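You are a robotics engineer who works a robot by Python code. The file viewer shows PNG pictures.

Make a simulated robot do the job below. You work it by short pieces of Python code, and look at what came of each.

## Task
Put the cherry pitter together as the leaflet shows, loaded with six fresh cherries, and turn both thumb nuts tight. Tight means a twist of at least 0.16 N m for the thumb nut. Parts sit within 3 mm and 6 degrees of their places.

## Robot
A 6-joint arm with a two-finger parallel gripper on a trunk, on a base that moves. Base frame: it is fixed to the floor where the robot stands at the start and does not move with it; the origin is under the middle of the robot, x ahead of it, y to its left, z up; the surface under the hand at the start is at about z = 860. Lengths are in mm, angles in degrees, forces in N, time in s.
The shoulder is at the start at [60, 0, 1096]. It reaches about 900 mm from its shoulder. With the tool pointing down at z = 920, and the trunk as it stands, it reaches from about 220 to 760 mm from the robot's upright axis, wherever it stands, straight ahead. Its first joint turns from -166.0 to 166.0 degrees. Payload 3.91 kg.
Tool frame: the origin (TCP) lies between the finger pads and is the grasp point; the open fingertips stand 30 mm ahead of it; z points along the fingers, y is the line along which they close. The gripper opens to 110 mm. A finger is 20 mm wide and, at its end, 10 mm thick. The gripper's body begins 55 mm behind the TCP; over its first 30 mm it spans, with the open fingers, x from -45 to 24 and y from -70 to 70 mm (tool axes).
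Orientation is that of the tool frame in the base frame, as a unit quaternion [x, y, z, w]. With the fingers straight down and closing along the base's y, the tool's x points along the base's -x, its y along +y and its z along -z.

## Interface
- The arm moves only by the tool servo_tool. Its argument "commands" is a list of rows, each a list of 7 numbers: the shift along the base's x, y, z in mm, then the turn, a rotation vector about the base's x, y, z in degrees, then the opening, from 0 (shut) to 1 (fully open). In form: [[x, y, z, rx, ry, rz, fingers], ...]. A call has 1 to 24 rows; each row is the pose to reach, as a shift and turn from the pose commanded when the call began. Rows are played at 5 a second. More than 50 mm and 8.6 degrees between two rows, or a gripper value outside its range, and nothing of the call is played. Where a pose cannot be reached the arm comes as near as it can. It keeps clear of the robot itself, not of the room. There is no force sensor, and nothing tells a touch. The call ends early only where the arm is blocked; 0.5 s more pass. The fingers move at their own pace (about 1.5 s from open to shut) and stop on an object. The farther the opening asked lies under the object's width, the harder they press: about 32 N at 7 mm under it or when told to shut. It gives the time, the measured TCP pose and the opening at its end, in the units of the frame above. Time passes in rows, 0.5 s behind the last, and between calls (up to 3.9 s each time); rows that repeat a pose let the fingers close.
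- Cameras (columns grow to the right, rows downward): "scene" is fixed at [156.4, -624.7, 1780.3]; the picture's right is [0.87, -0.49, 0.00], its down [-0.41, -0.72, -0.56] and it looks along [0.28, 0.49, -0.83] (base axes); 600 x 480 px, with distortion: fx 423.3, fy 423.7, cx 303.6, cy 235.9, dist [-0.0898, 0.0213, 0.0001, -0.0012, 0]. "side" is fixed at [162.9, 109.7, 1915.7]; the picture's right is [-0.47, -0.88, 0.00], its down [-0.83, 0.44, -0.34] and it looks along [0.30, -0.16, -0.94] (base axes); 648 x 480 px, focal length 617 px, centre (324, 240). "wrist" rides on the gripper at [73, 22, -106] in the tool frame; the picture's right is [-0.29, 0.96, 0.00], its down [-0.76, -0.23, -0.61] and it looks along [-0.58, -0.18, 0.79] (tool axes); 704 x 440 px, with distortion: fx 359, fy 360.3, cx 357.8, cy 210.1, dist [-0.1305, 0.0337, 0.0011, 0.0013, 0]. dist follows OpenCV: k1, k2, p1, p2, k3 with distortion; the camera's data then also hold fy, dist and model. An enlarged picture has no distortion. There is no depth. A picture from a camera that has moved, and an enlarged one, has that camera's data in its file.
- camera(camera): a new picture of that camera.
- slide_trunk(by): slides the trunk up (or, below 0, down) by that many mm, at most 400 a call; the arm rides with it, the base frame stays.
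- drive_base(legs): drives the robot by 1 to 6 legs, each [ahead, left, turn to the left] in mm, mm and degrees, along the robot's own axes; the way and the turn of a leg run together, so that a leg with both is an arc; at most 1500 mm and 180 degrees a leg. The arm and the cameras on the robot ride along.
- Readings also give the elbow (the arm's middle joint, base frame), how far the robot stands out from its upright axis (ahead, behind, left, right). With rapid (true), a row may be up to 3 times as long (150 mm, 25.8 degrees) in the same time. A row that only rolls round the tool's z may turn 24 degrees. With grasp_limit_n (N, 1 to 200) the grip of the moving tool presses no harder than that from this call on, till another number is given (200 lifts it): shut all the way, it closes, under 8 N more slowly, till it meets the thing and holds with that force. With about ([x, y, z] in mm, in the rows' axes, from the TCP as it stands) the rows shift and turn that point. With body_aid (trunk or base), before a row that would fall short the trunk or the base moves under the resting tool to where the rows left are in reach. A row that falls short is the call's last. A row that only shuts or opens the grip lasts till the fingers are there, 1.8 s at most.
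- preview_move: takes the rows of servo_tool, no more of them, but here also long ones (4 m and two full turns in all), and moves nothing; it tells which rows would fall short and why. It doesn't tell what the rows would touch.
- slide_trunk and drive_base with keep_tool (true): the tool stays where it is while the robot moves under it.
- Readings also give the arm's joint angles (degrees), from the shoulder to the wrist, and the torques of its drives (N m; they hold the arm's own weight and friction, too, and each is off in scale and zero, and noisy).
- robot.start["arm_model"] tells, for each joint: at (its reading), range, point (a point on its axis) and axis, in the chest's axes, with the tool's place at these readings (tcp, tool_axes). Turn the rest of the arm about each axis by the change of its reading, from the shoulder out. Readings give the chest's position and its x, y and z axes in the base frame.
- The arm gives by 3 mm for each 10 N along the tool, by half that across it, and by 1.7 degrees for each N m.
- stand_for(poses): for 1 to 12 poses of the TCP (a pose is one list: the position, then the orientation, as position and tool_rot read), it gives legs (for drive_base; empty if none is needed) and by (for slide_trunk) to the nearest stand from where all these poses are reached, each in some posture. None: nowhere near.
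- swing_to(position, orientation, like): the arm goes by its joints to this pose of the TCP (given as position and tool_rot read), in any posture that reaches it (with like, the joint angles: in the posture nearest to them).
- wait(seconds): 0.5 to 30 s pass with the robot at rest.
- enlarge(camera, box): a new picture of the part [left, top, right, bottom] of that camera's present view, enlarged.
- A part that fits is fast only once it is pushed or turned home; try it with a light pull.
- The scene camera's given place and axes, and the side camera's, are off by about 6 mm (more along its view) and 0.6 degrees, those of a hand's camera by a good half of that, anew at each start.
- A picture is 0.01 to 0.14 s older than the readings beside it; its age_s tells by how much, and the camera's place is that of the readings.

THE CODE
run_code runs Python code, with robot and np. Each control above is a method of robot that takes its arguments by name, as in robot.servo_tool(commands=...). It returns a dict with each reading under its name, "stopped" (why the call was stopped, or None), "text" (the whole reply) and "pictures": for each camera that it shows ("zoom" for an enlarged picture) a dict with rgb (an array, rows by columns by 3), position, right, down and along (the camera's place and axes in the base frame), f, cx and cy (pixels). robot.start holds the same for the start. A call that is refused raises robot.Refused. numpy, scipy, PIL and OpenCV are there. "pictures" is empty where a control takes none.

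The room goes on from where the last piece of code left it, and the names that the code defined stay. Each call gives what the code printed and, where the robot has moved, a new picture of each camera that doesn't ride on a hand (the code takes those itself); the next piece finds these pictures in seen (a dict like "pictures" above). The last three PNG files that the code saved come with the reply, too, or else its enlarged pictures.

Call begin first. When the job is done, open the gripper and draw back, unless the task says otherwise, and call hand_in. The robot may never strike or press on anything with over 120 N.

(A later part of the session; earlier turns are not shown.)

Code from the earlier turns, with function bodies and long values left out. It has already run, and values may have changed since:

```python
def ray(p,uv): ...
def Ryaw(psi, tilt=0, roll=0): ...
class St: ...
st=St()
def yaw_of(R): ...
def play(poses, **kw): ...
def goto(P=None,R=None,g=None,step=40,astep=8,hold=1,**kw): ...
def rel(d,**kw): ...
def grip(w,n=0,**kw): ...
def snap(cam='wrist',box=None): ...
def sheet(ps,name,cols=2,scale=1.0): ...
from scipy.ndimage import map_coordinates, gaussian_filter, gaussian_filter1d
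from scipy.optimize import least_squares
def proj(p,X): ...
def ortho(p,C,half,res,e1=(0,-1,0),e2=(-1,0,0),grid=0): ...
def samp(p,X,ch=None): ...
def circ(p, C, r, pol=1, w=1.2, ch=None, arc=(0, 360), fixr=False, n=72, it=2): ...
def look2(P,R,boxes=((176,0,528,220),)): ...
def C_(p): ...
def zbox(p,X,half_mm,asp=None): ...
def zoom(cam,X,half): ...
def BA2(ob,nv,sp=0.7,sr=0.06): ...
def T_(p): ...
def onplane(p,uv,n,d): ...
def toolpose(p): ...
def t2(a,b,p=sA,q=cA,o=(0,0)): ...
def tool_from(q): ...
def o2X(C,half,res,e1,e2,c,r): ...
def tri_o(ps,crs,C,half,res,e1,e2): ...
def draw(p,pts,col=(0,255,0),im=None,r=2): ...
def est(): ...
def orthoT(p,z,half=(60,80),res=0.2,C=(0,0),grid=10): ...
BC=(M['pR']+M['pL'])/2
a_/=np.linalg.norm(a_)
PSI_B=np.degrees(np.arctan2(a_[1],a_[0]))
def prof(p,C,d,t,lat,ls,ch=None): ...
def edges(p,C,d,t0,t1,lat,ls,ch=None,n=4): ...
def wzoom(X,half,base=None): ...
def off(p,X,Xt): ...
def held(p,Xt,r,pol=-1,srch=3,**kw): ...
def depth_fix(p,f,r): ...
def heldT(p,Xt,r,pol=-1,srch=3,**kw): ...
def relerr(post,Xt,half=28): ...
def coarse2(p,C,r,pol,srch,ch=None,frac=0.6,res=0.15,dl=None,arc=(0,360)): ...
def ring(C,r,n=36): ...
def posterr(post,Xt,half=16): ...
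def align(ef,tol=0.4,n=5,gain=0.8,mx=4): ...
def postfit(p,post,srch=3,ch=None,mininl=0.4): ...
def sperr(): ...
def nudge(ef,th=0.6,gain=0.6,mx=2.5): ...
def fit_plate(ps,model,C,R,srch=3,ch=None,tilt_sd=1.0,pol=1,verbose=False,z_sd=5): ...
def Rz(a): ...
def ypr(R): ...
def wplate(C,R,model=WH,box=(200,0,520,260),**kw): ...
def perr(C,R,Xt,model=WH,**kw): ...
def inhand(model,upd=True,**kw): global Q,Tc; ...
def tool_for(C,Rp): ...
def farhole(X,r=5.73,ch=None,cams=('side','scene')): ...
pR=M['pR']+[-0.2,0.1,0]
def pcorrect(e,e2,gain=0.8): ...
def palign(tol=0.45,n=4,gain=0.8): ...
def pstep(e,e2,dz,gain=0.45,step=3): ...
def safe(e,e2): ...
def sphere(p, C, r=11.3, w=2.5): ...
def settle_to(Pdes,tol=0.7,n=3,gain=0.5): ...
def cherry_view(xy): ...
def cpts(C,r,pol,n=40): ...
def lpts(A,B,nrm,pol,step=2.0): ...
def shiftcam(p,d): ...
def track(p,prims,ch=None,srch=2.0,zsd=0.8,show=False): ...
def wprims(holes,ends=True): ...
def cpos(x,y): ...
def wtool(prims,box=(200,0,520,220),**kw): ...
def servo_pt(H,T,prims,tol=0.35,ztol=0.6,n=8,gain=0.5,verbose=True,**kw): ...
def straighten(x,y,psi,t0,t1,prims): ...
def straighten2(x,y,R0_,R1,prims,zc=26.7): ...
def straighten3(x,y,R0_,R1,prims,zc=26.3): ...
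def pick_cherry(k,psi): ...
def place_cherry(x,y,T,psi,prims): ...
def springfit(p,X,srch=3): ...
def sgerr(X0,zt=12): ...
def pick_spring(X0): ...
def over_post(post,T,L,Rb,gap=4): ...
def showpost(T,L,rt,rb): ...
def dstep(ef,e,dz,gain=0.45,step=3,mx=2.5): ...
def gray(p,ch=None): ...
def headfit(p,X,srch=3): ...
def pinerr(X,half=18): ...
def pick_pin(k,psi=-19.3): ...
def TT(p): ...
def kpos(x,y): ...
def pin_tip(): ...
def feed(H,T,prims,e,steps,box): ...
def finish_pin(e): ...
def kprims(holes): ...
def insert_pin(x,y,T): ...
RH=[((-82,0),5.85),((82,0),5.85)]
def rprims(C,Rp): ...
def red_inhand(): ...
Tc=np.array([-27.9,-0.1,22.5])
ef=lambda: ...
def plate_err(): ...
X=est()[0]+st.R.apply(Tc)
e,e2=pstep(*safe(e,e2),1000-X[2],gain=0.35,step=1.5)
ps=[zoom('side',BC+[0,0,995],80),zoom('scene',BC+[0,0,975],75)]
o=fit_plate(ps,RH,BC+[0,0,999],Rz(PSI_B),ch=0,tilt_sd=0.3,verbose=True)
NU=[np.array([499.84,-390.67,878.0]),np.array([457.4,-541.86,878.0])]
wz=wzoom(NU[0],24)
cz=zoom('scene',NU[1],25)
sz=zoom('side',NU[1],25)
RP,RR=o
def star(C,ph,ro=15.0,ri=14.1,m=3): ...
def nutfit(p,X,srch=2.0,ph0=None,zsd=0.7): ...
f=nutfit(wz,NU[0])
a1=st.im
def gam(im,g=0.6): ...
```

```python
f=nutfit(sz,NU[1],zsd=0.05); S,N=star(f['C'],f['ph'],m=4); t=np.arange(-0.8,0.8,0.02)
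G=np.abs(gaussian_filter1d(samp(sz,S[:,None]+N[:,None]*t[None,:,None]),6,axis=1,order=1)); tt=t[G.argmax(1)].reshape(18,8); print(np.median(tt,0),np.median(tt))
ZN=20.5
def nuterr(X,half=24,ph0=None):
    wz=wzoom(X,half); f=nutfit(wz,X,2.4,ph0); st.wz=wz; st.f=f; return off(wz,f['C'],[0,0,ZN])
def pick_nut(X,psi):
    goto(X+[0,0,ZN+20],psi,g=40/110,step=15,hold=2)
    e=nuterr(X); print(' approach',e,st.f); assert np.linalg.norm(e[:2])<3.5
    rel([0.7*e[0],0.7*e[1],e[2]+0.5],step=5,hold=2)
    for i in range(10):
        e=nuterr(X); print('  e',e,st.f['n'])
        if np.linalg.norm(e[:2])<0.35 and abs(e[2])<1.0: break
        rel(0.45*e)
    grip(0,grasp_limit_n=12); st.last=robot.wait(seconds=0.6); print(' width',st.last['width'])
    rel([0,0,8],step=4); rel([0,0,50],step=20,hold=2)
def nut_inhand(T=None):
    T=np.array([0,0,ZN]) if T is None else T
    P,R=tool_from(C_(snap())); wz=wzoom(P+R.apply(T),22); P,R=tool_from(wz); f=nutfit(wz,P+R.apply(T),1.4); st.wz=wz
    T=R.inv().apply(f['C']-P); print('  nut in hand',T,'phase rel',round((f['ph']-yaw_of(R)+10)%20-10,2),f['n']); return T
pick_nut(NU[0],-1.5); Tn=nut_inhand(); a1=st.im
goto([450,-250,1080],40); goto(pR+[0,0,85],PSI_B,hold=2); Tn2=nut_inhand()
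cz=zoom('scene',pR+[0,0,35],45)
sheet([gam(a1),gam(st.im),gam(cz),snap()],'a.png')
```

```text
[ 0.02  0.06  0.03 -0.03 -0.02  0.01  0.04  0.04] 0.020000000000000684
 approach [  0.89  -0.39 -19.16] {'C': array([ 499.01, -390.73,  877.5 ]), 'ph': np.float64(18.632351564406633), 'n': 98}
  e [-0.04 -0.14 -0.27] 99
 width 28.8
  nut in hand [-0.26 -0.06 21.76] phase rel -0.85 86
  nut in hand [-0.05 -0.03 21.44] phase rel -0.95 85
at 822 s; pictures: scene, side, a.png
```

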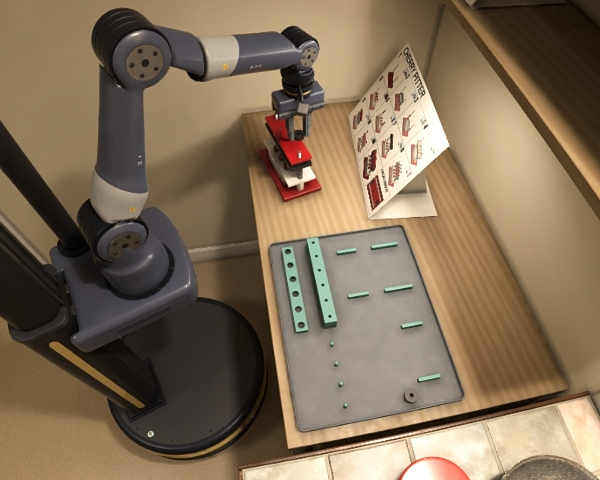

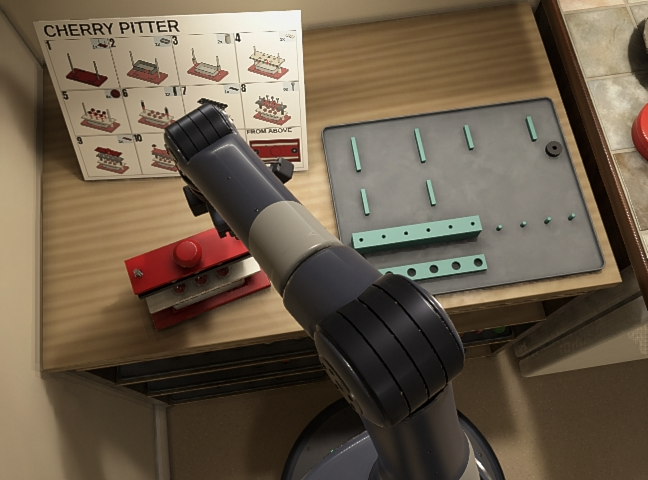

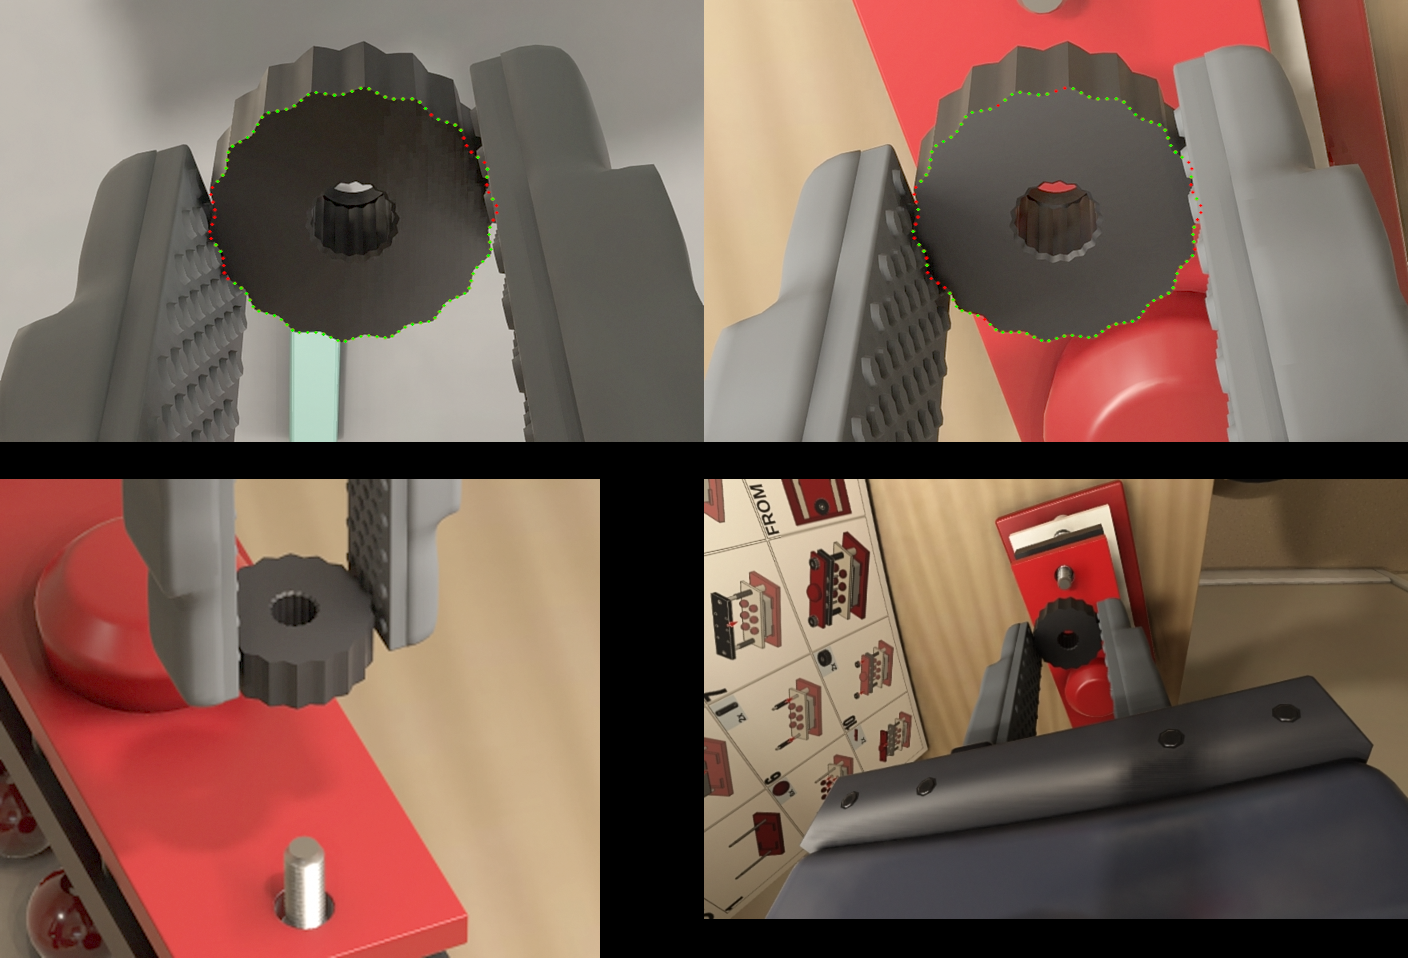

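```python
Tn=(Tn+Tn2)/2
def rprims2(s):
    f=lambda x,y: RP+RR.apply([x,y,0]); ex=RR.apply([1,0,0]); ey=RR.apply([0,1,0])
    return [lpts(f(s*95,t*28.8),f(s*10,t*28.8),t*ey,0,1.5) for t in (-1,1)]+[lpts(f(s*96.8,-27),f(s*96.8,27),s*ex,0,1.2)]
nb=(270,20,460,170)
def post_in_track(post,s):
    q=track(C_(snap(box=nb)),rprims2(s),ch=0,show=True); f=postfit(q,post,2.5); print(st.tr,f['C']-post,f['inl']); st.im=draw(q,ring(f['C'],3),(255,255,0),st.im,1); return f['C']
p1_=post_in_track(pR,-1); a1=st.im
rel([0,0,-10],hold=2); p2_=post_in_track(pR,-1)
pRt=(p1_+p2_)/2
HN=14.8
goto(pR+[0,0,HN+8]-st.R.apply(Tn),step=8,hold=2)
e=servo_pt(pRt+[0,0,HN+8],Tn,rprims2(-1),0.7,1.5,3,box=nb,ch=0); print(st.tr)
rel([0,0,-5.5],step=3,hold=2); e=servo_pt(pRt+[0,0,HN+2],Tn,rprims2(-1),0.35,0.8,8,gain=0.45,box=nb,ch=0); print(st.tr); a2=st.im
cz=zoom('scene',pR+[0,0,5],35); P,R=est(); f=nutfit(cz,pR+[0,0,HN+2-e[2]],zsd=0.05); print(f['C']-pR,f['n'])
sheet([a1,a2,gam(st.im)],'a.png')
```

```text
{'d': array([-0.78,  1.38,  1.09]), 'n': 99, 'of': 133, 'sd': array([0.03, 0.04, 0.15])} [-0.03  2.69  0.  ] 0.6388888888888888
{'d': array([ 0.48, -0.03,  1.82]), 'n': 91, 'of': 122, 'sd': array([0.03, 0.05, 0.15])} [0.16 0.77 0.  ] 0.5694444444444444
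   s [1.54 0.84 0.26] 50
   s [0.57 0.02 1.88] 56
   s [-0.01 -2.7   0.85] 72
{'d': array([0.72, 2.17, 0.56]), 'n': 72, 'of': 100, 'sd': array([0.04, 0.06, 0.16])}
   s [-0.1   1.47 -0.9 ] 58
   s [ 0.02 -0.74  0.78] 49
   s [ 0.42 -0.57  0.4 ] 57
   s [-0.18  0.42 -1.58] 45
   s [0.04 0.48 0.31] 53
   s [-0.29  0.04  0.12] 55
{'d': array([-0.45,  0.61, -0.02]), 'n': 55, 'of': 96, 'sd': array([0.03, 0.06, 0.16])}
[ 0.92  1.98 16.7 ] 36
at 833 s; pictures: scene, side, a.png
```

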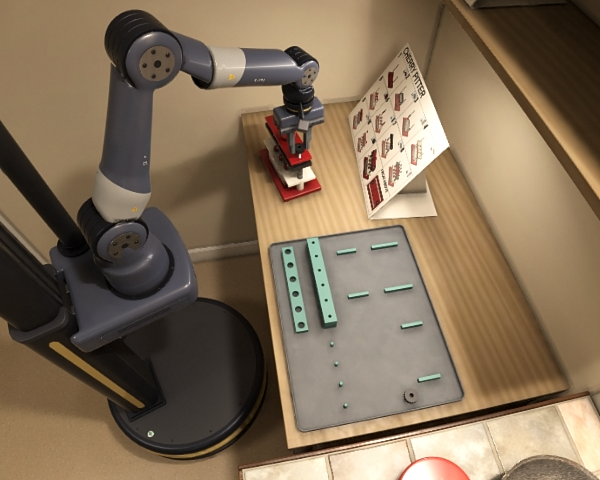

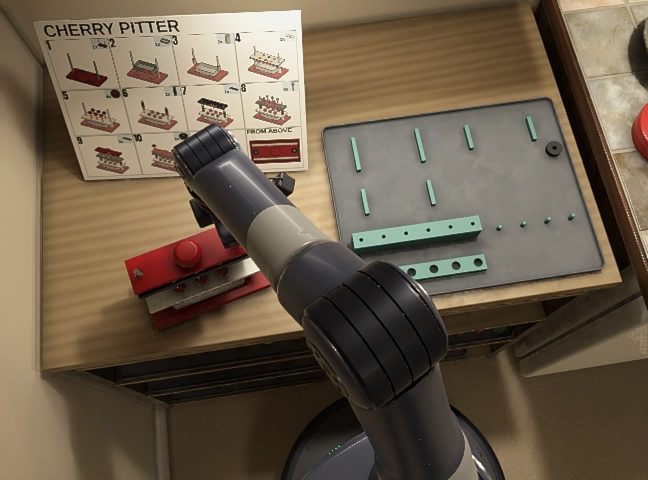

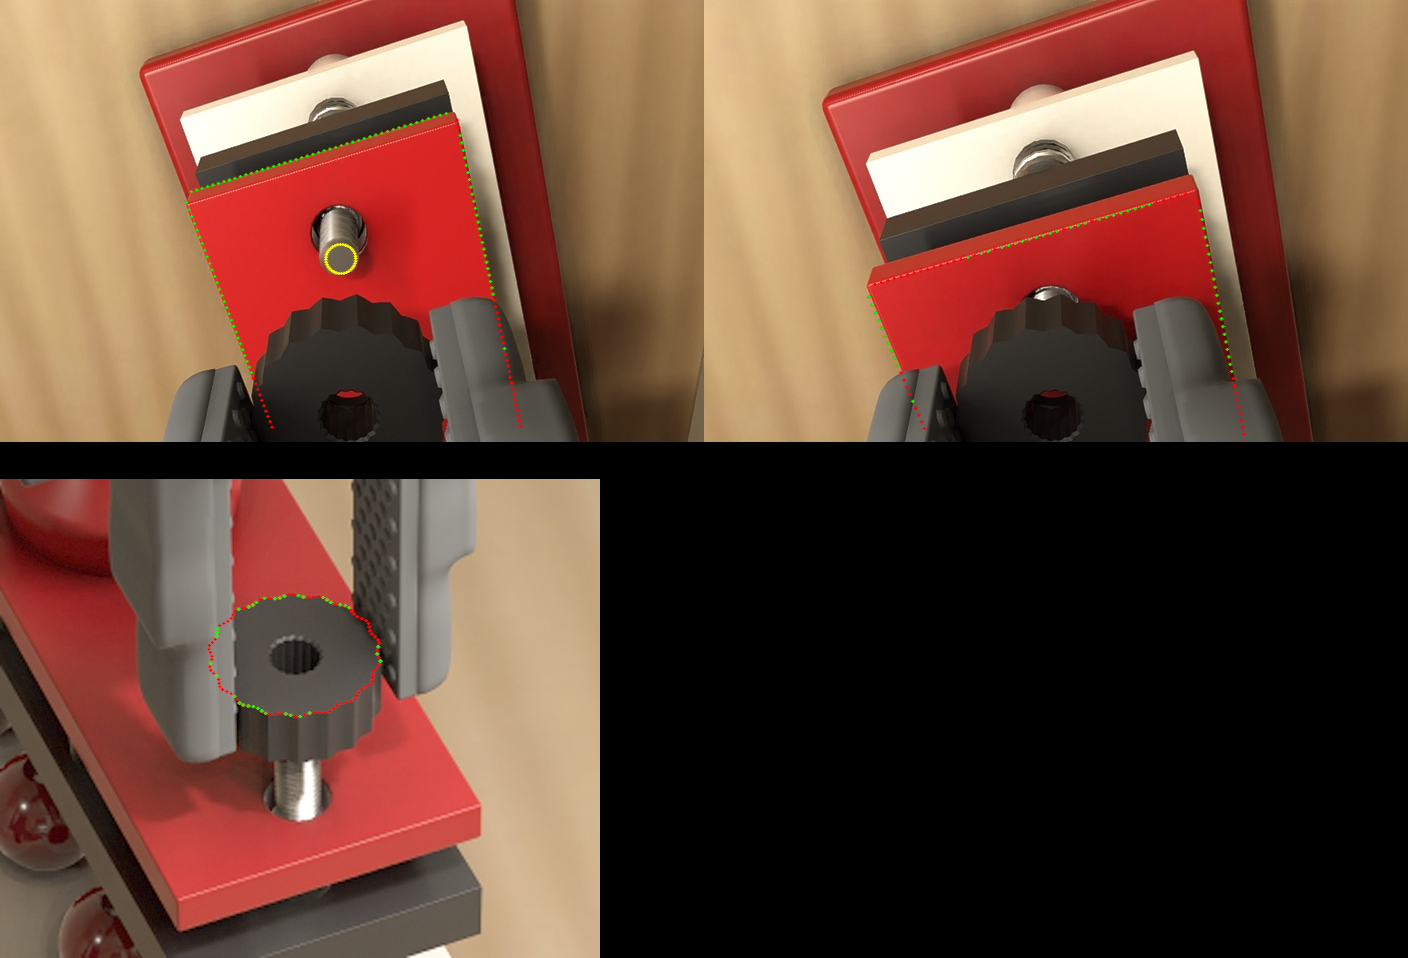

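```python
_gray=gray
def gray(p,ch=None):
    if ch=='red':
        if 'gred' not in p:
            a=gaussian_filter(p['rgb'].astype(np.float32),(0.6,0.6,0)); p['gred']=np.clip(300*(a[...,0]-a[...,1])/(a[...,0]+a[...,1]+10),0,130)
        return p['gred']
    return _gray(p,ch)
def rprims2(s):
    f=lambda x,y,z=0: RP+RR.apply([x,y,z]); ex=RR.apply([1,0,0]); ey=RR.apply([0,1,0])
    return [lpts(f(s*95,t*29,-0.4),f(s*40,t*29,-0.4),t*ey,-1,1.0) for t in (-1,1)]+[lpts(f(s*97,-27,-7.7),f(s*97,27,-7.7),s*ex,-1,1.2)]
def post_in_track(post,s):
    q=track(C_(snap(box=nb)),rprims2(s),ch='red',show=True,srch=2.5); f=postfit(q,post,2.5); print(st.tr,f['C']-post,f['inl']); st.im=draw(q,ring(f['C'],3),(255,255,0),st.im,1); return f['C']
rel([0,0,34],step=10,hold=2); pp=[post_in_track(pR,-1)]; a1=st.im
rel([0,0,10],hold=2); pp.append(post_in_track(pR,-1))
rel(22*a_+[0,0,-28],step=10,hold=2); pp.append(post_in_track(pR,-1)); a2=st.im
sheet([a1,a2],'a.png')
```

```text
{'d': array([-1.37,  1.15,  0.17]), 'n': 113, 'of': 151, 'sd': array([0.02, 0.04, 0.12])} [0.07 0.74 0.  ] 0.5555555555555556
{'d': array([-0.23,  0.55,  0.24]), 'n': 127, 'of': 158, 'sd': array([0.02, 0.04, 0.12])} [0.13 0.76 0.  ] 0.7083333333333334
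{'d': array([0.55, 1.66, 1.83]), 'n': 149, 'of': 158, 'sd': array([0.02, 0.03, 0.09])} [0.07 0.58 0.  ] 0.7916666666666666
at 838 s; pictures: scene, side, a.png
```

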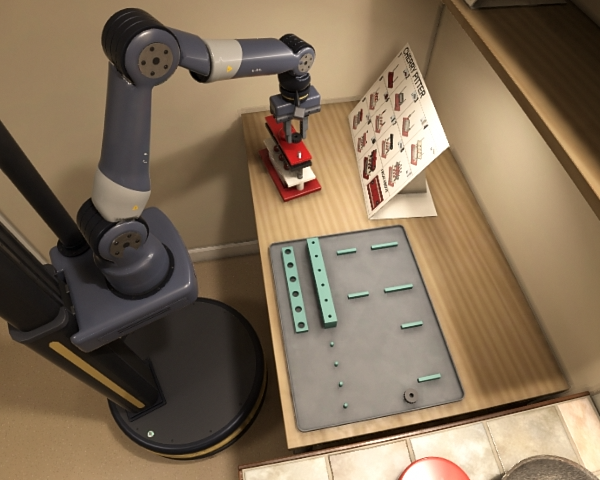

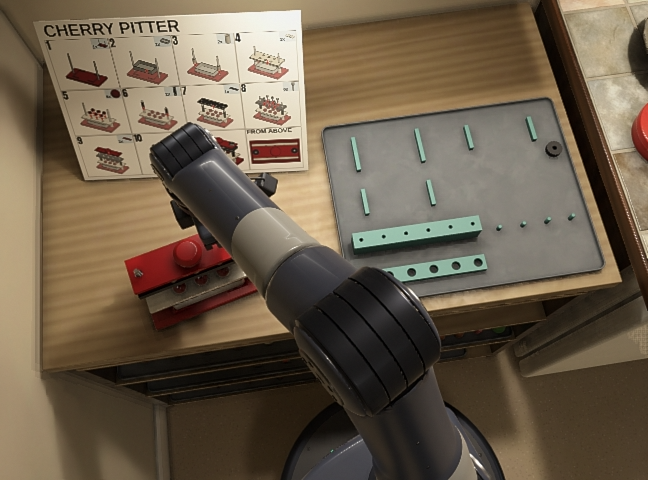

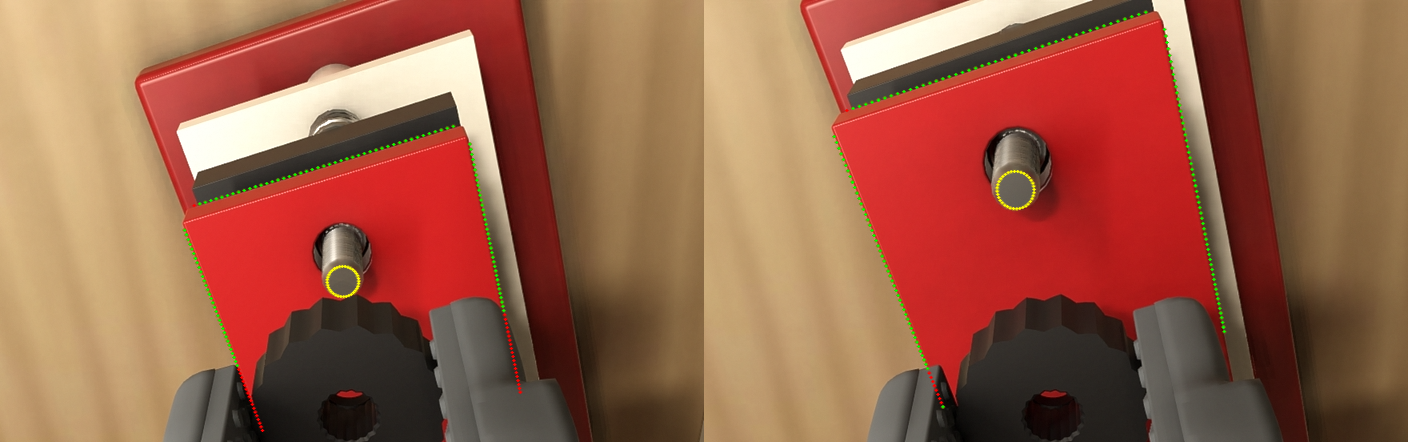

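```python
pRt=pR+[0.1,0.75,0]; pr=rprims2(-1); kw=dict(box=nb,ch='red',srch=2.5)
goto(pR+[0,0,HN+8]-st.R.apply(Tn),step=8,hold=2)
e=servo_pt(pRt+[0,0,HN+8],Tn,pr,0.7,1.5,3,**kw)
rel([0,0,-5.5],step=3,hold=2); e=servo_pt(pRt+[0,0,HN+2],Tn,pr,0.35,0.8,8,gain=0.45,**kw); print(st.tr); a2=st.im
cz=zoom('scene',pR+[0,0,5],35); f=nutfit(cz,pR+[0,0,HN+2-e[2]],zsd=0.05); print(f['C']-pR,f['n']); a3=gam(st.im)
def nstate(post_t,pr,tag=''):
    P,Rt=wtool(pr,**kw); e=post_t+[0,0,HN]-P-Rt.apply(Tn)
    print(tag,'cmd z %.2f'%(st.P[2]-Tn[2]-HN-post_t[2]),'e',e,'n',st.tr['n'],'tq',st.last['joint torques']); return e
e=nstate(pRt,pr)
for i in range(5):
    rel([0.3*e[0],0.3*e[1],-1]); e=nstate(pRt,pr)
sheet([a2,a3,st.im,gam(zoom('scene',pR+[0,0,5],35))],'a.png')
```

```text
s [0.32 0.28 1.29] 97
   s [1.01 0.28 0.16] 83
   s [0.26 0.13 0.68] 93
{'d': array([0.43, 0.39, 0.56]), 'n': 93, 'of': 117, 'sd': array([0.02, 0.05, 0.13])}
[-0.02  0.23 16.12] 41
 cmd z 2.57 e [ 0.26  0.14 -1.34] n 93 tq [-1.35, -17.0, 0.48, -6.13, -0.02, 0.07, -0.01]
 cmd z 1.57 e [ 0.59  0.2  -0.52] n 85 tq [-0.41, -15.5, 0.35, -6.46, -0.1, 0.05, -0.08]
 cmd z 0.57 e [0.39 0.63 0.58] n 89 tq [-1.33, -16.52, 0.44, -6.14, -0.1, -0.08, 0.0]
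 cmd z -0.43 e [0.27 0.21 1.33] n 90 tq [-1.34, -16.33, 0.4, -6.36, -0.13, 0.08, 0.01]
 cmd z -1.43 e [0.34 0.03 2.19] n 89 tq [-1.29, -15.82, 0.56, -6.45, -0.14, 0.04, 0.0]
 cmd z -2.43 e [-0.01  0.13  2.92] n 88 tq [-0.95, -16.44, 0.46, -6.1, 0.08, -0.15, -0.06]
at 846 s; pictures: scene, side, a.png
```

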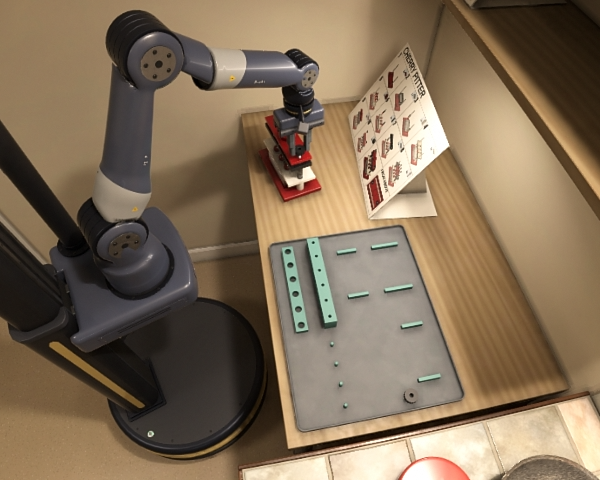

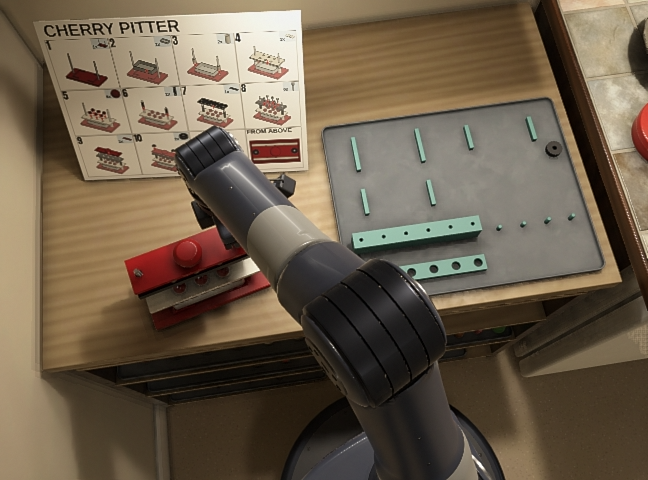

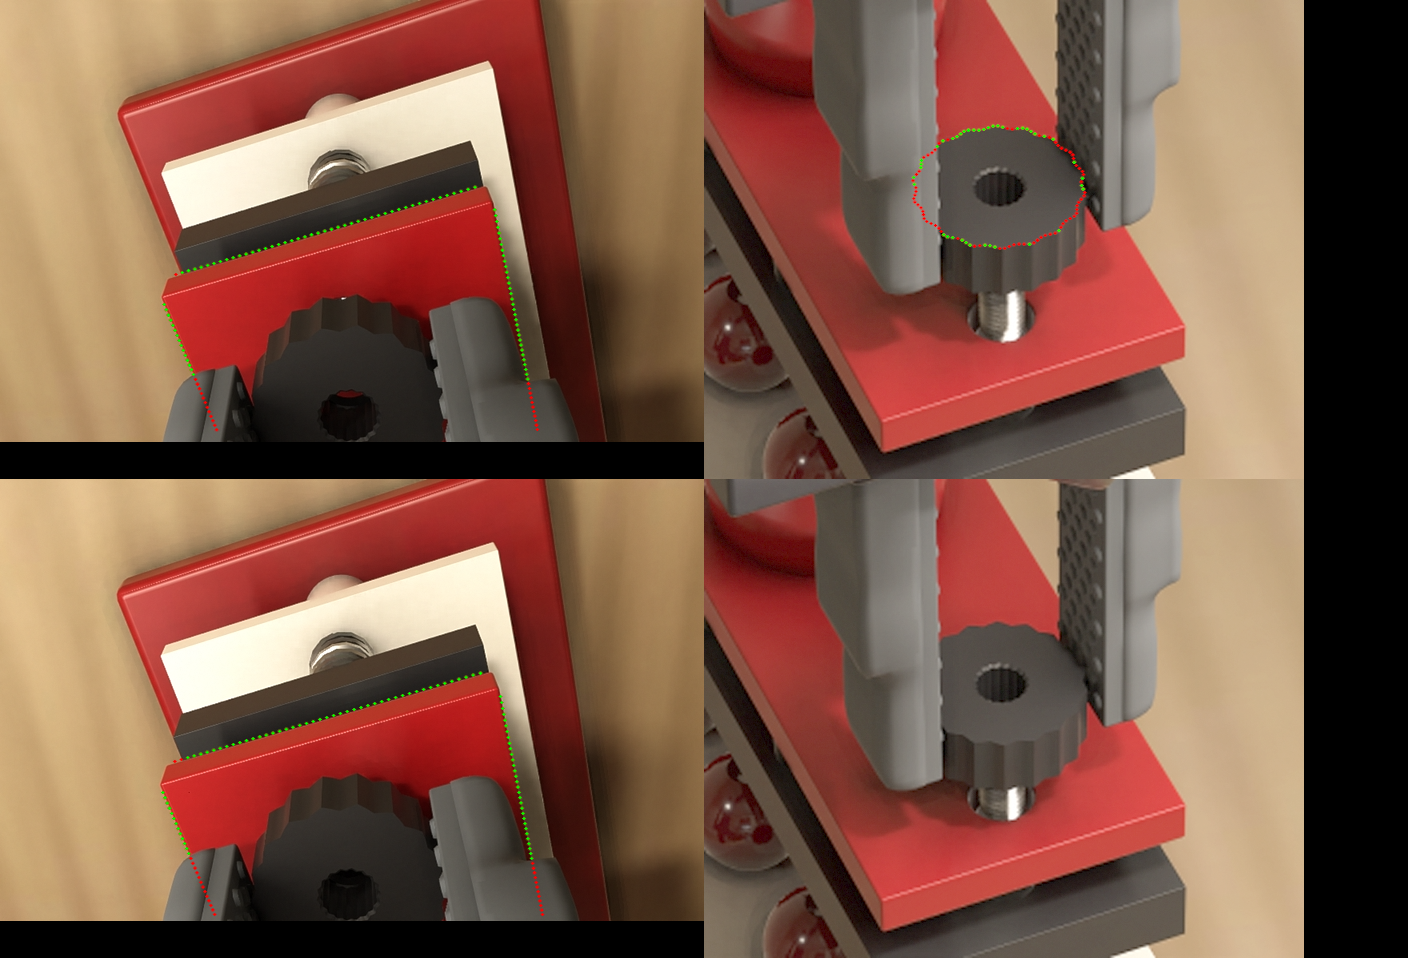

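```python
prev=e[2]; stall=0
for i in range(6):
    rel([0.3*e[0],0.3*e[1],-1]); e=nstate(pRt,pr)
    if e[2]-prev<0.45: stall+=1
    else: stall=0
    prev=e[2]
    if stall>=2: break
nut_inhand(Tn)
sheet([gam(st.im),gam(zoom('scene',pR+[0,0,5],35))],'a.png')
```

```text
cmd z -3.43 e [-0.14 -0.    3.49] n 88 tq [-1.96, -15.5, 0.52, -6.9, 0.17, -0.38, 0.01]
 cmd z -4.43 e [-0.12 -0.04  5.04] n 86 tq [-2.0, -15.68, 0.45, -6.72, 0.07, -0.26, 0.01]
 cmd z -5.43 e [-0.14 -0.12  6.37] n 81 tq [-2.0, -16.2, 0.42, -6.85, 0.22, -0.27, 0.01]
 cmd z -6.43 e [-0.17 -0.23  6.97] n 85 tq [-1.46, -17.06, 0.47, -6.73, 0.36, -0.51, -0.08]
 cmd z -7.43 e [-0.08  0.17  8.05] n 83 tq [-1.42, -16.84, 0.38, -6.06, -0.12, -0.03, 0.04]
 cmd z -8.43 e [0.29 0.32 9.03] n 82 tq [-1.02, -16.23, 0.39, -6.31, 0.15, 0.34, -0.09]
  nut in hand [ 0.08 -0.06 21.85] phase rel -2.78 89
at 852 s; pictures: scene, side, a.png
```

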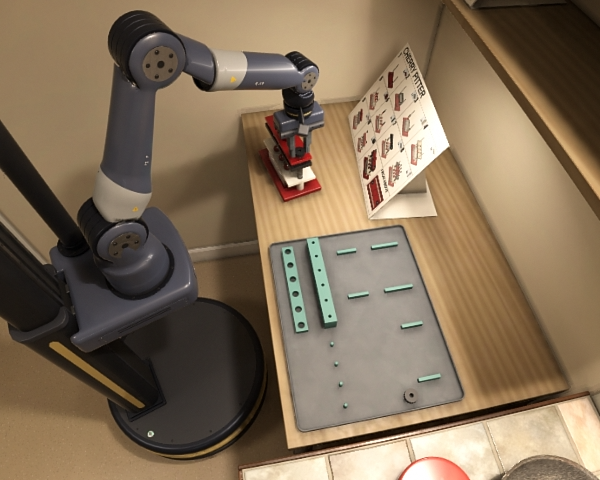

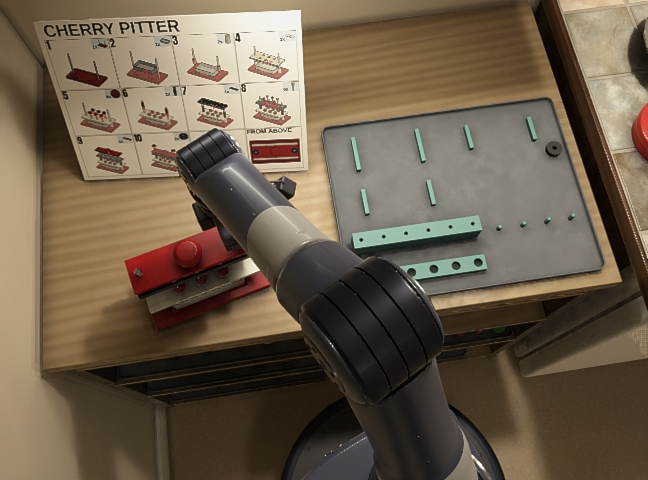

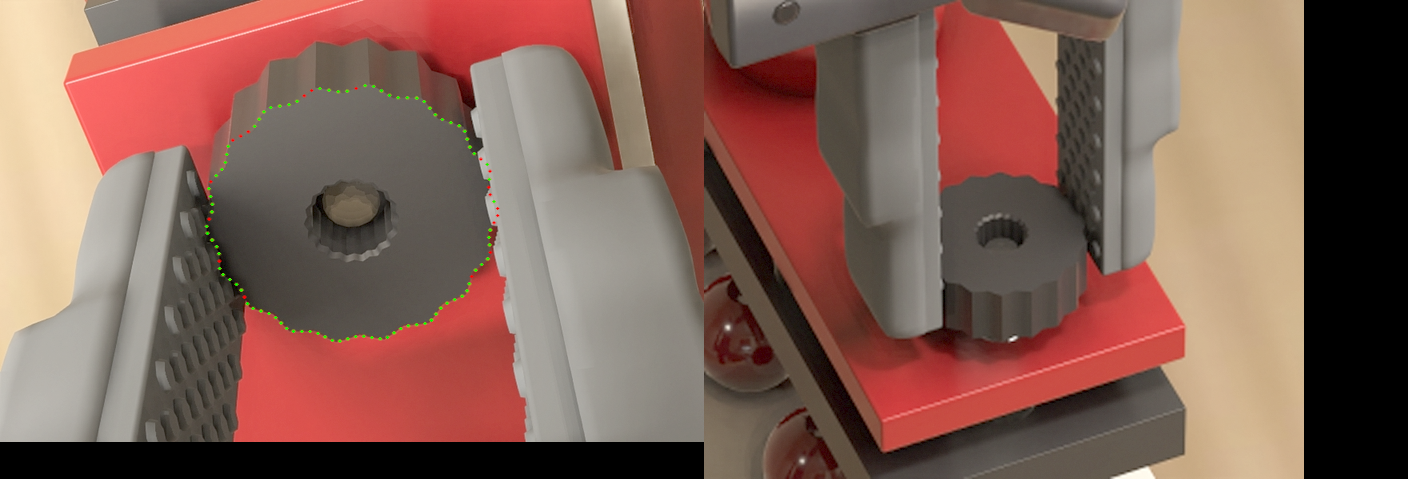

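```python
prev=e[2]; stall=0
for i in range(6):
    rel([0.3*e[0],0.3*e[1],-1]); e=nstate(pRt,pr); print('     est',est()[0][2]-Tn[2]-HN-pR[2])
    if e[2]-prev<0.45: stall+=1
    else: stall=0
    prev=e[2]
    if stall>=2: break
nut_inhand(Tn)
sheet([gam(st.im),gam(zoom('scene',pR+[0,0,0],35))],'a.png')
```

```text
cmd z -9.43 e [0.18 0.32 8.97] n 82 tq [-2.66, -15.22, 0.47, -6.2, 0.41, 0.01, 0.03]
     est -9.724543444192022
 cmd z -10.43 e [0.25 0.31 9.03] n 82 tq [-2.17, -14.73, 0.48, -5.21, 0.67, -0.06, -0.07]
     est -9.491240292198654
  nut in hand [ 0.07 -0.04 21.87] phase rel -2.87 90
at 854 s; pictures: scene, side, a.png
```

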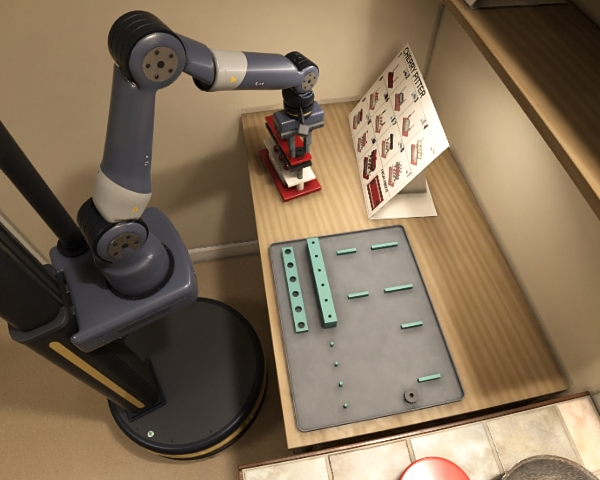

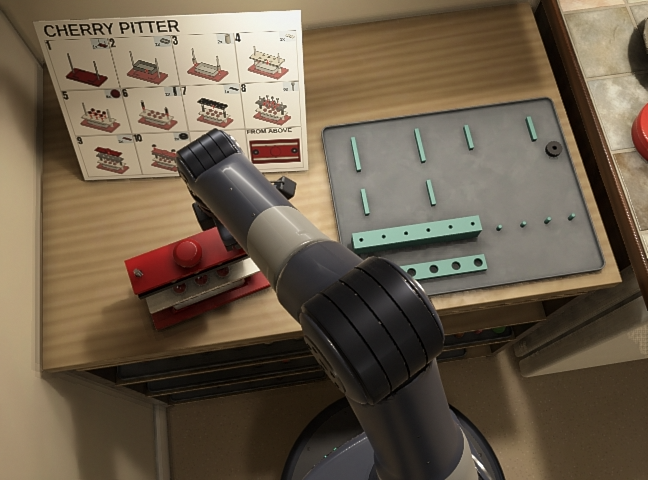

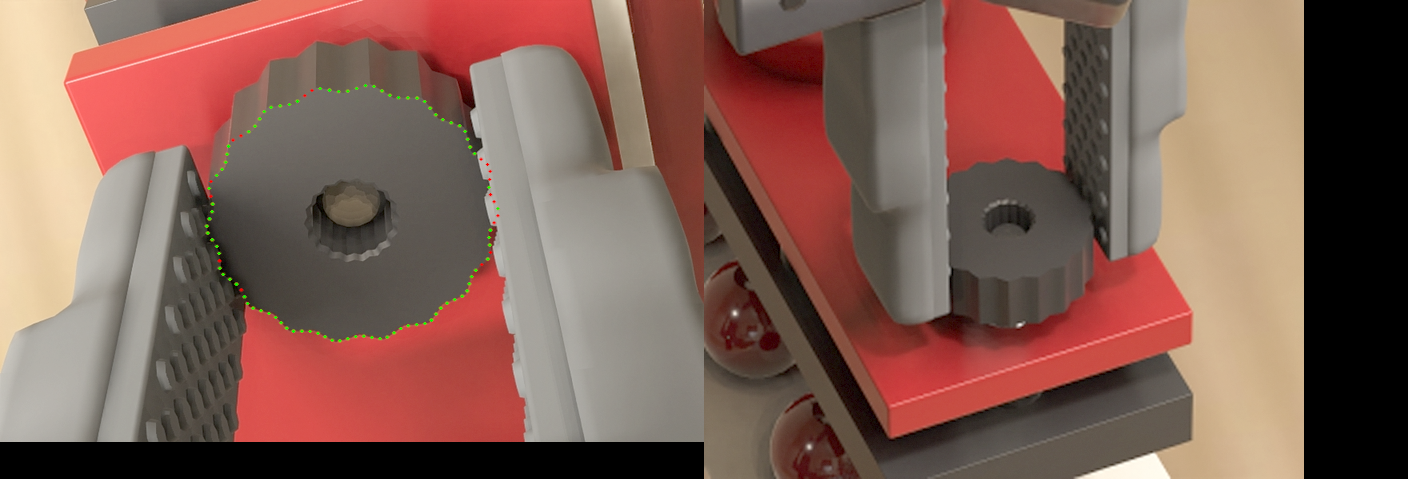

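```python
st.yaw=yaw_of(st.R); print(st.yaw,st.last['joint angles'])
def turn(dpsi,dz=0,astep=8,hold=0,dxy=(0,0)):
    n=int(np.ceil(abs(dpsi)/astep-1e-6)); P0=st.P.copy(); y0=st.yaw
    ps=[(P0+np.array([dxy[0],dxy[1],dz])*k/n,Ryaw(y0+dpsi*k/n),st.g) for k in range(1,n+1)]; ps+=[ps[-1]]*hold
    # keep each call's rotation vector under 180 degrees
    m=max(1,int(160//astep))
    for i in range(0,len(ps),m): play(ps[i:i+m])
    st.yaw=y0+dpsi
def tq7(n=1):
    v=[st.last['joint torques'][6]]
    for _ in range(n-1): st.last=robot.wait(seconds=0.5); v.append(st.last['joint torques'][6])
    return np.array(v)
def nlog(post,n=1):
    P,R=est(); t=tq7(n); lag=(yaw_of(R)-st.yaw+180)%360-180
    print('yaw %.0f lag %.2f'%(st.yaw,lag),'xy',(P-post)[:2],'cmd z %.2f est z %.2f'%(st.P[2]-Tn[2]-HN-post[2],P[2]-Tn[2]-HN-post[2]),'t7',t,'tq',st.last['joint torques'][:6],'w',st.last['width']); return P,t
print(tq7(5))
for i in range(4):
    turn(-24); nlog(pR,2)
nut_inhand(Tn)
sheet([gam(st.im),gam(zoom('scene',pR+[0,0,0],35))],'a.png')
```

```text
84.28807596046144 [-8.3, 34.3, 0.0, 80.2, 0.1, 65.5, -76.2]
[-0.07  0.02 -0.04  0.01  0.02]
yaw 60 lag 0.09 xy [-0.56  0.51] cmd z -10.43 est z -9.46 t7 [-0.02  0.02] tq [-2.44, -14.95, 0.5, -4.9, 0.5, -0.17] w 28.4
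yaw 36 lag -0.02 xy [-0.14  0.23] cmd z -10.43 est z -9.42 t7 [0.01 0.02] tq [-3.13, -14.63, 0.46, -5.85, 0.94, -0.33] w 28.4
yaw 12 lag -0.03 xy [-0.92 -0.29] cmd z -10.43 est z -9.59 t7 [-0.05  0.02] tq [-2.24, -14.61, 0.38, -5.07, 0.55, -0.09] w 28.4
yaw -12 lag 0.02 xy [ 0.02 -0.03] cmd z -10.43 est z -9.93 t7 [-0.02 -0.03] tq [-2.08, -14.46, 0.45, -5.17, 0.63, 0.01] w 28.4
  nut in hand [ 0.2  -0.07 21.68] phase rel -3.26 97
at 861 s; pictures: scene, side, a.png
```

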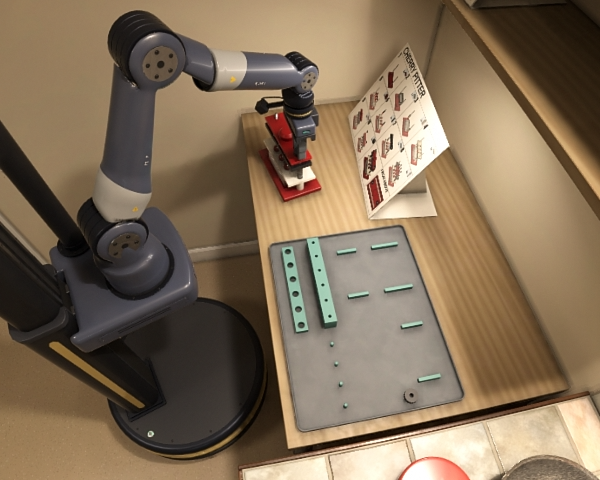

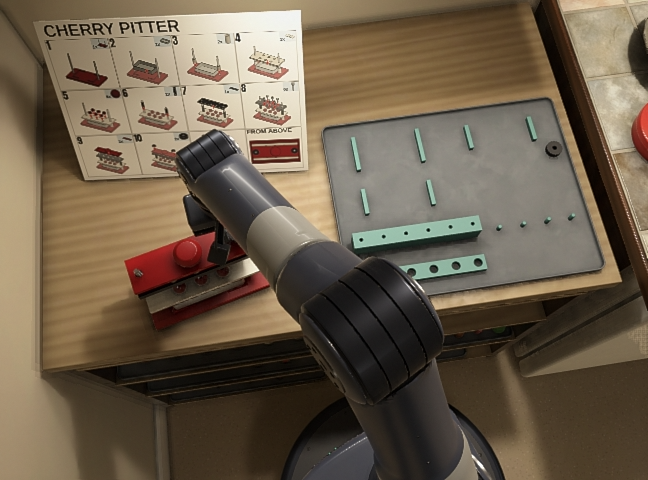

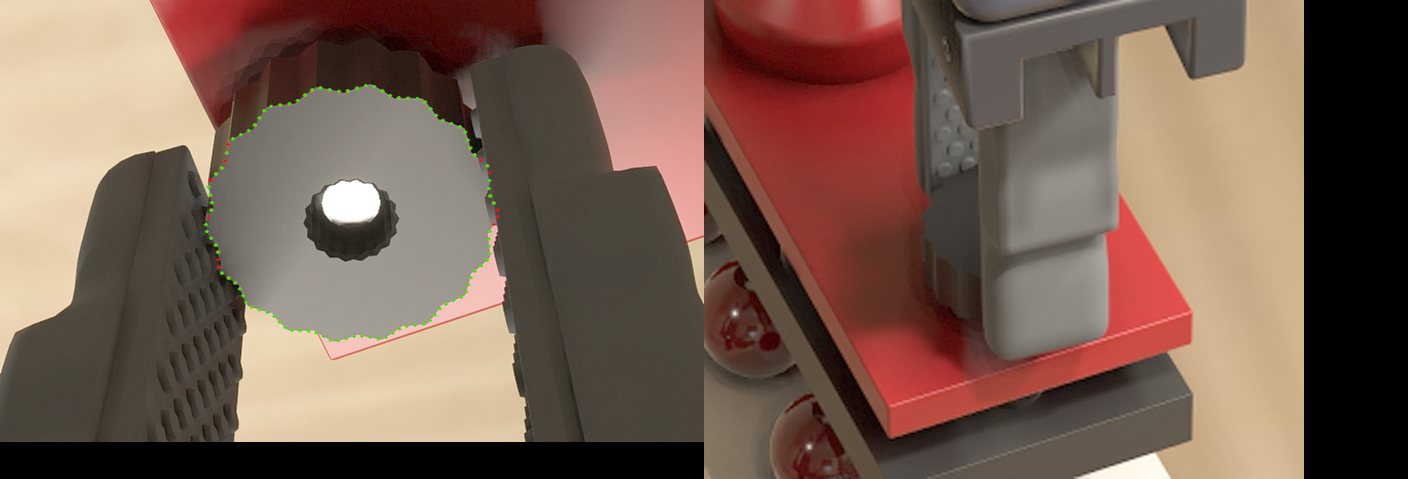

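```python
def post_depth(Tn_=None,guess=5):
    # depth of the post's top below the nut's top face
    T=nut_inhand(Tn_ if Tn_ is not None else Tn); p=st.wz; P,R=tool_from(p); N=P+R.apply(T); best=None
    for pol in (-1,1):
        X=N-[0,0,guess]; c,s=coarse2(p,X,3.0,pol,1.8,frac=0.6); f=circ(p,c,3.0,pol,w=0.25,fixr=True)
        if f and (best is None or f['inl']>best['inl']): best=f
    if best is None: print('  no tip'); return None
    o,v=ray(p,proj(p,best['C'])); s=(N[:2]-o[:2])@v[:2]/(v[:2]@v[:2]); Y=o+s*v
    st.im=draw(p,ring(best['C'],3),(255,255,0),st.im,1); print('  tip depth %.2f lateral %.2f inl %.2f'%(N[2]-Y[2],np.linalg.norm((Y-N)[:2]),best['inl'])); return N[2]-Y[2]
post_depth()
for i in range(3):
    turn(-48,-0.15); nlog(pR,2); post_depth()
a1=gam(st.im)
rel([0,0,3.0],step=1); nlog(pR,1); post_depth(); a2=gam(st.im)
sheet([a1,a2],'a.png')
```

```text
nut in hand [ 0.2  -0.08 21.69] phase rel -3.27 98
  tip depth 3.84 lateral 0.00 inl 0.46
yaw -60 lag 0.30 xy [-0.71 -0.16] cmd z -10.58 est z -10.62 t7 [ 0.01 -0.01] tq [-3.15, -14.63, 0.52, -6.0, 0.91, -0.35] w 28.4
  nut in hand [ 0.15 -0.1  21.54] phase rel -3.38 84
  tip depth 2.86 lateral 0.25 inl 0.56
yaw -108 lag 0.04 xy [-0.9   0.11] cmd z -10.73 est z -10.56 t7 [-0.01  0.03] tq [-3.07, -14.95, 0.5, -5.38, 0.9, -0.57] w 28.4
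  nut in hand [ 0.15 -0.03 21.4 ] phase rel -3.45 91
  tip depth 3.22 lateral 0.03 inl 0.79
yaw -156 lag -0.08 xy [-0.53  0.07] cmd z -10.88 est z -10.70 t7 [ 0.01 -0.06] tq [-2.71, -15.7, 0.55, -6.1, 1.07, -0.39] w 28.4
  nut in hand [ 0.08  0.02 21.42] phase rel -3.5 86
  tip depth 3.08 lateral 0.02 inl 0.78
yaw -156 lag -0.14 xy [-0.47  0.09] cmd z -7.88 est z -10.68 t7 [-0.07] tq [-2.86, -17.43, 0.46, -7.41, 1.03, -0.21] w 28.4
  nut in hand [ 0.06  0.02 21.42] phase rel -3.57 88
  tip depth 3.10 lateral 0.03 inl 0.74
at 868 s; pictures: scene, side, a.png
```

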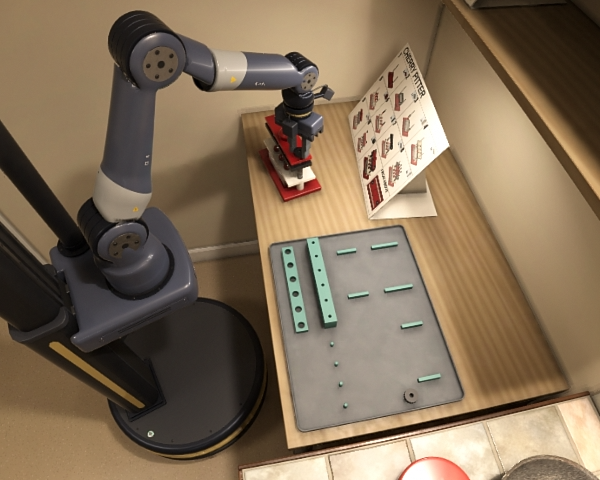

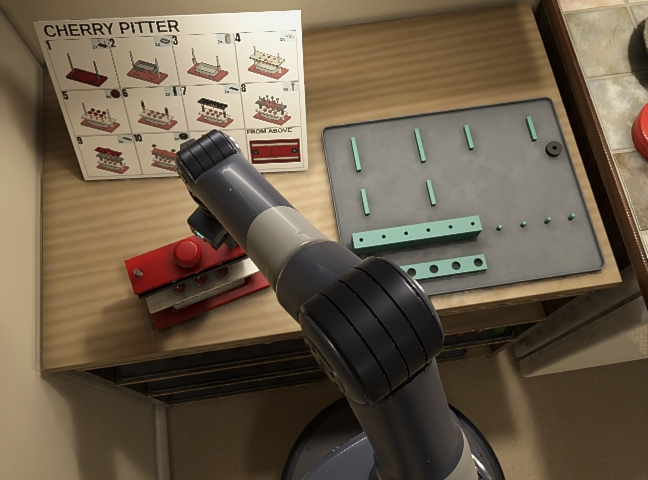

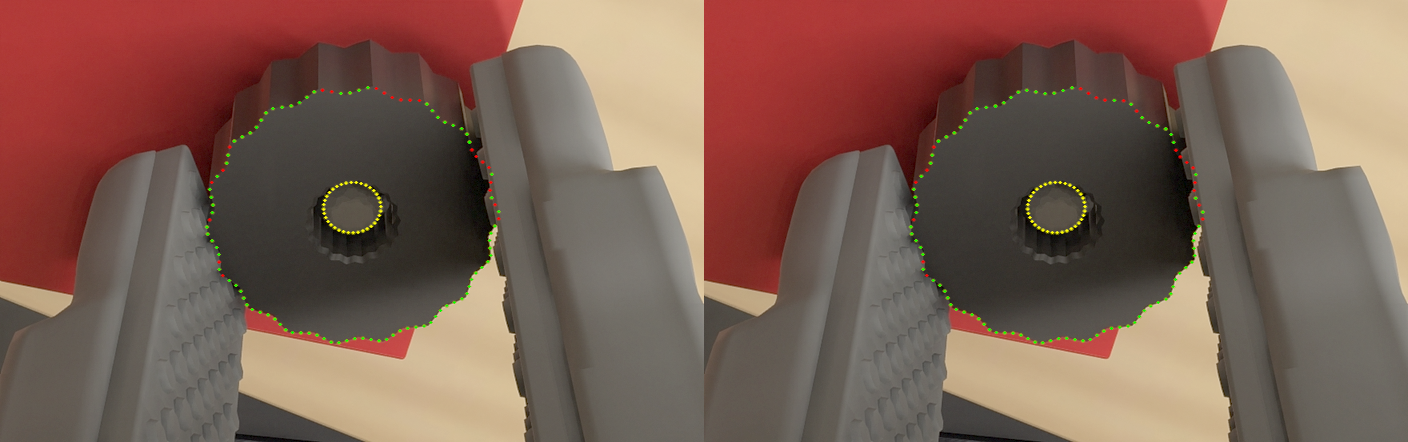

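```python
PITCH=2.0; ZN=21.5
def regrip(post,yaw_to,force=12,ztop=None):
    # open, wind back, centre on the nut, line up with the teeth, close
    grip(38,n=1)
    turn(yaw_to-st.yaw,astep=20,hold=1)
    P,R=est(); X=np.r_[post[:2],st.ntop if ztop is None else ztop]
    e=nuterr(X); ph=st.f['ph']; dy=(ph-st.yaw+10)%20-10; print('  regrip e',e,'phase',round(dy,1),st.f['n'],'top',st.f['C'][2].round(2))
    if abs(dy)>1.5: turn(dy)
    tops=[st.f['C'][2]]
    for i in range(8):
        e=nuterr(X); tops.append(st.f['C'][2])
        if st.f['n']<45: print('weak nut fit'); break
        if np.linalg.norm(e[:2])<0.35 and abs(e[2])<0.8: break
        rel(0.45*e)
    print('  final e',e,i,'top',np.round(np.mean(tops),2))
    grip(0,grasp_limit_n=force); st.last=robot.wait(seconds=0.5)
def stroke(post,yaw_end,seg=40,stop=0.10):
    while st.yaw>yaw_end+0.5:
        d=max(-seg,yaw_end-st.yaw); turn(d,PITCH*d/360); st.ntop+=PITCH*d/360
        P,t=nlog(post,2)
        if np.abs(t.mean())>stop: print('torque rises'); return False
    return True
rel([0,0,-2.6],step=1.3); print(st.P-pR)
st.ntop=1017.8
regrip(pR,160); post_depth(guess=3)
stroke(pR,-158); post_depth(guess=1.3)
sheet([gam(st.im),gam(zoom('scene',pR+[0,0,-5],35))],'a.png')
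```

```text
[ 0.9   0.5  25.92]
  regrip e [-1.36 -1.73  1.39] phase 0.6 87 top 1017.4
  final e [0.24 0.17 0.08] 4 top 1017.67
  nut in hand [-0.11 -0.05 22.1 ] phase rel 0.68 85
  tip depth 3.24 lateral 0.04 inl 0.58
yaw 120 lag 0.11 xy [0.01 0.1 ] cmd z -8.98 est z -10.46 t7 [-0.02 -0.04] tq [-1.46, -16.91, 0.43, -5.57, 0.18, 0.38] w 29.4
yaw 80 lag 0.00 xy [0.14 0.14] cmd z -9.21 est z -11.04 t7 [ 0.   -0.02] tq [-1.62, -16.7, 0.46, -5.79, 0.14, 0.38] w 29.4
yaw 40 lag -0.00 xy [-0.04  0.29] cmd z -9.43 est z -10.83 t7 [0.03 0.  ] tq [-1.87, -14.84, 0.53, -5.14, 0.1, 0.48] w 29.4
yaw -0 lag -0.07 xy [-0.69 -0.42] cmd z -9.65 est z -10.46 t7 [-0.01 -0.02] tq [-1.67, -16.61, 0.37, -5.7, 0.21, 0.41] w 29.4
yaw -40 lag -0.13 xy [-0.43 -0.65] cmd z -9.87 est z -11.61 t7 [-0.09 -0.06] tq [-1.52, -14.99, 0.51, -5.3, 0.06, 0.53] w 29.4
yaw -80 lag -0.21 xy [-1.52 -0.48] cmd z -10.10 est z -10.95 t7 [ 0.02 -0.07] tq [-1.41, -15.2, 0.52, -4.75, 0.16, 0.4] w 29.4
yaw -120 lag -0.17 xy [-0.98  0.01] cmd z -10.32 est z -11.83 t7 [ 0.02 -0.07] tq [-1.48, -15.19, 0.45, -4.77, 0.13, 0.44] w 29.4
yaw -158 lag 0.07 xy [-1.96  0.44] cmd z -10.53 est z -9.97 t7 [-0.05 -0.05] tq [-1.4, -15.25, 0.41, -4.73, 0.1, 0.44] w 29.4
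  nut in hand [-0.1  -0.03 22.13] phase rel 1.2 86
  tip depth 2.05 lateral 0.05 inl 0.90
at 894 s; pictures: scene, side, a.png
```

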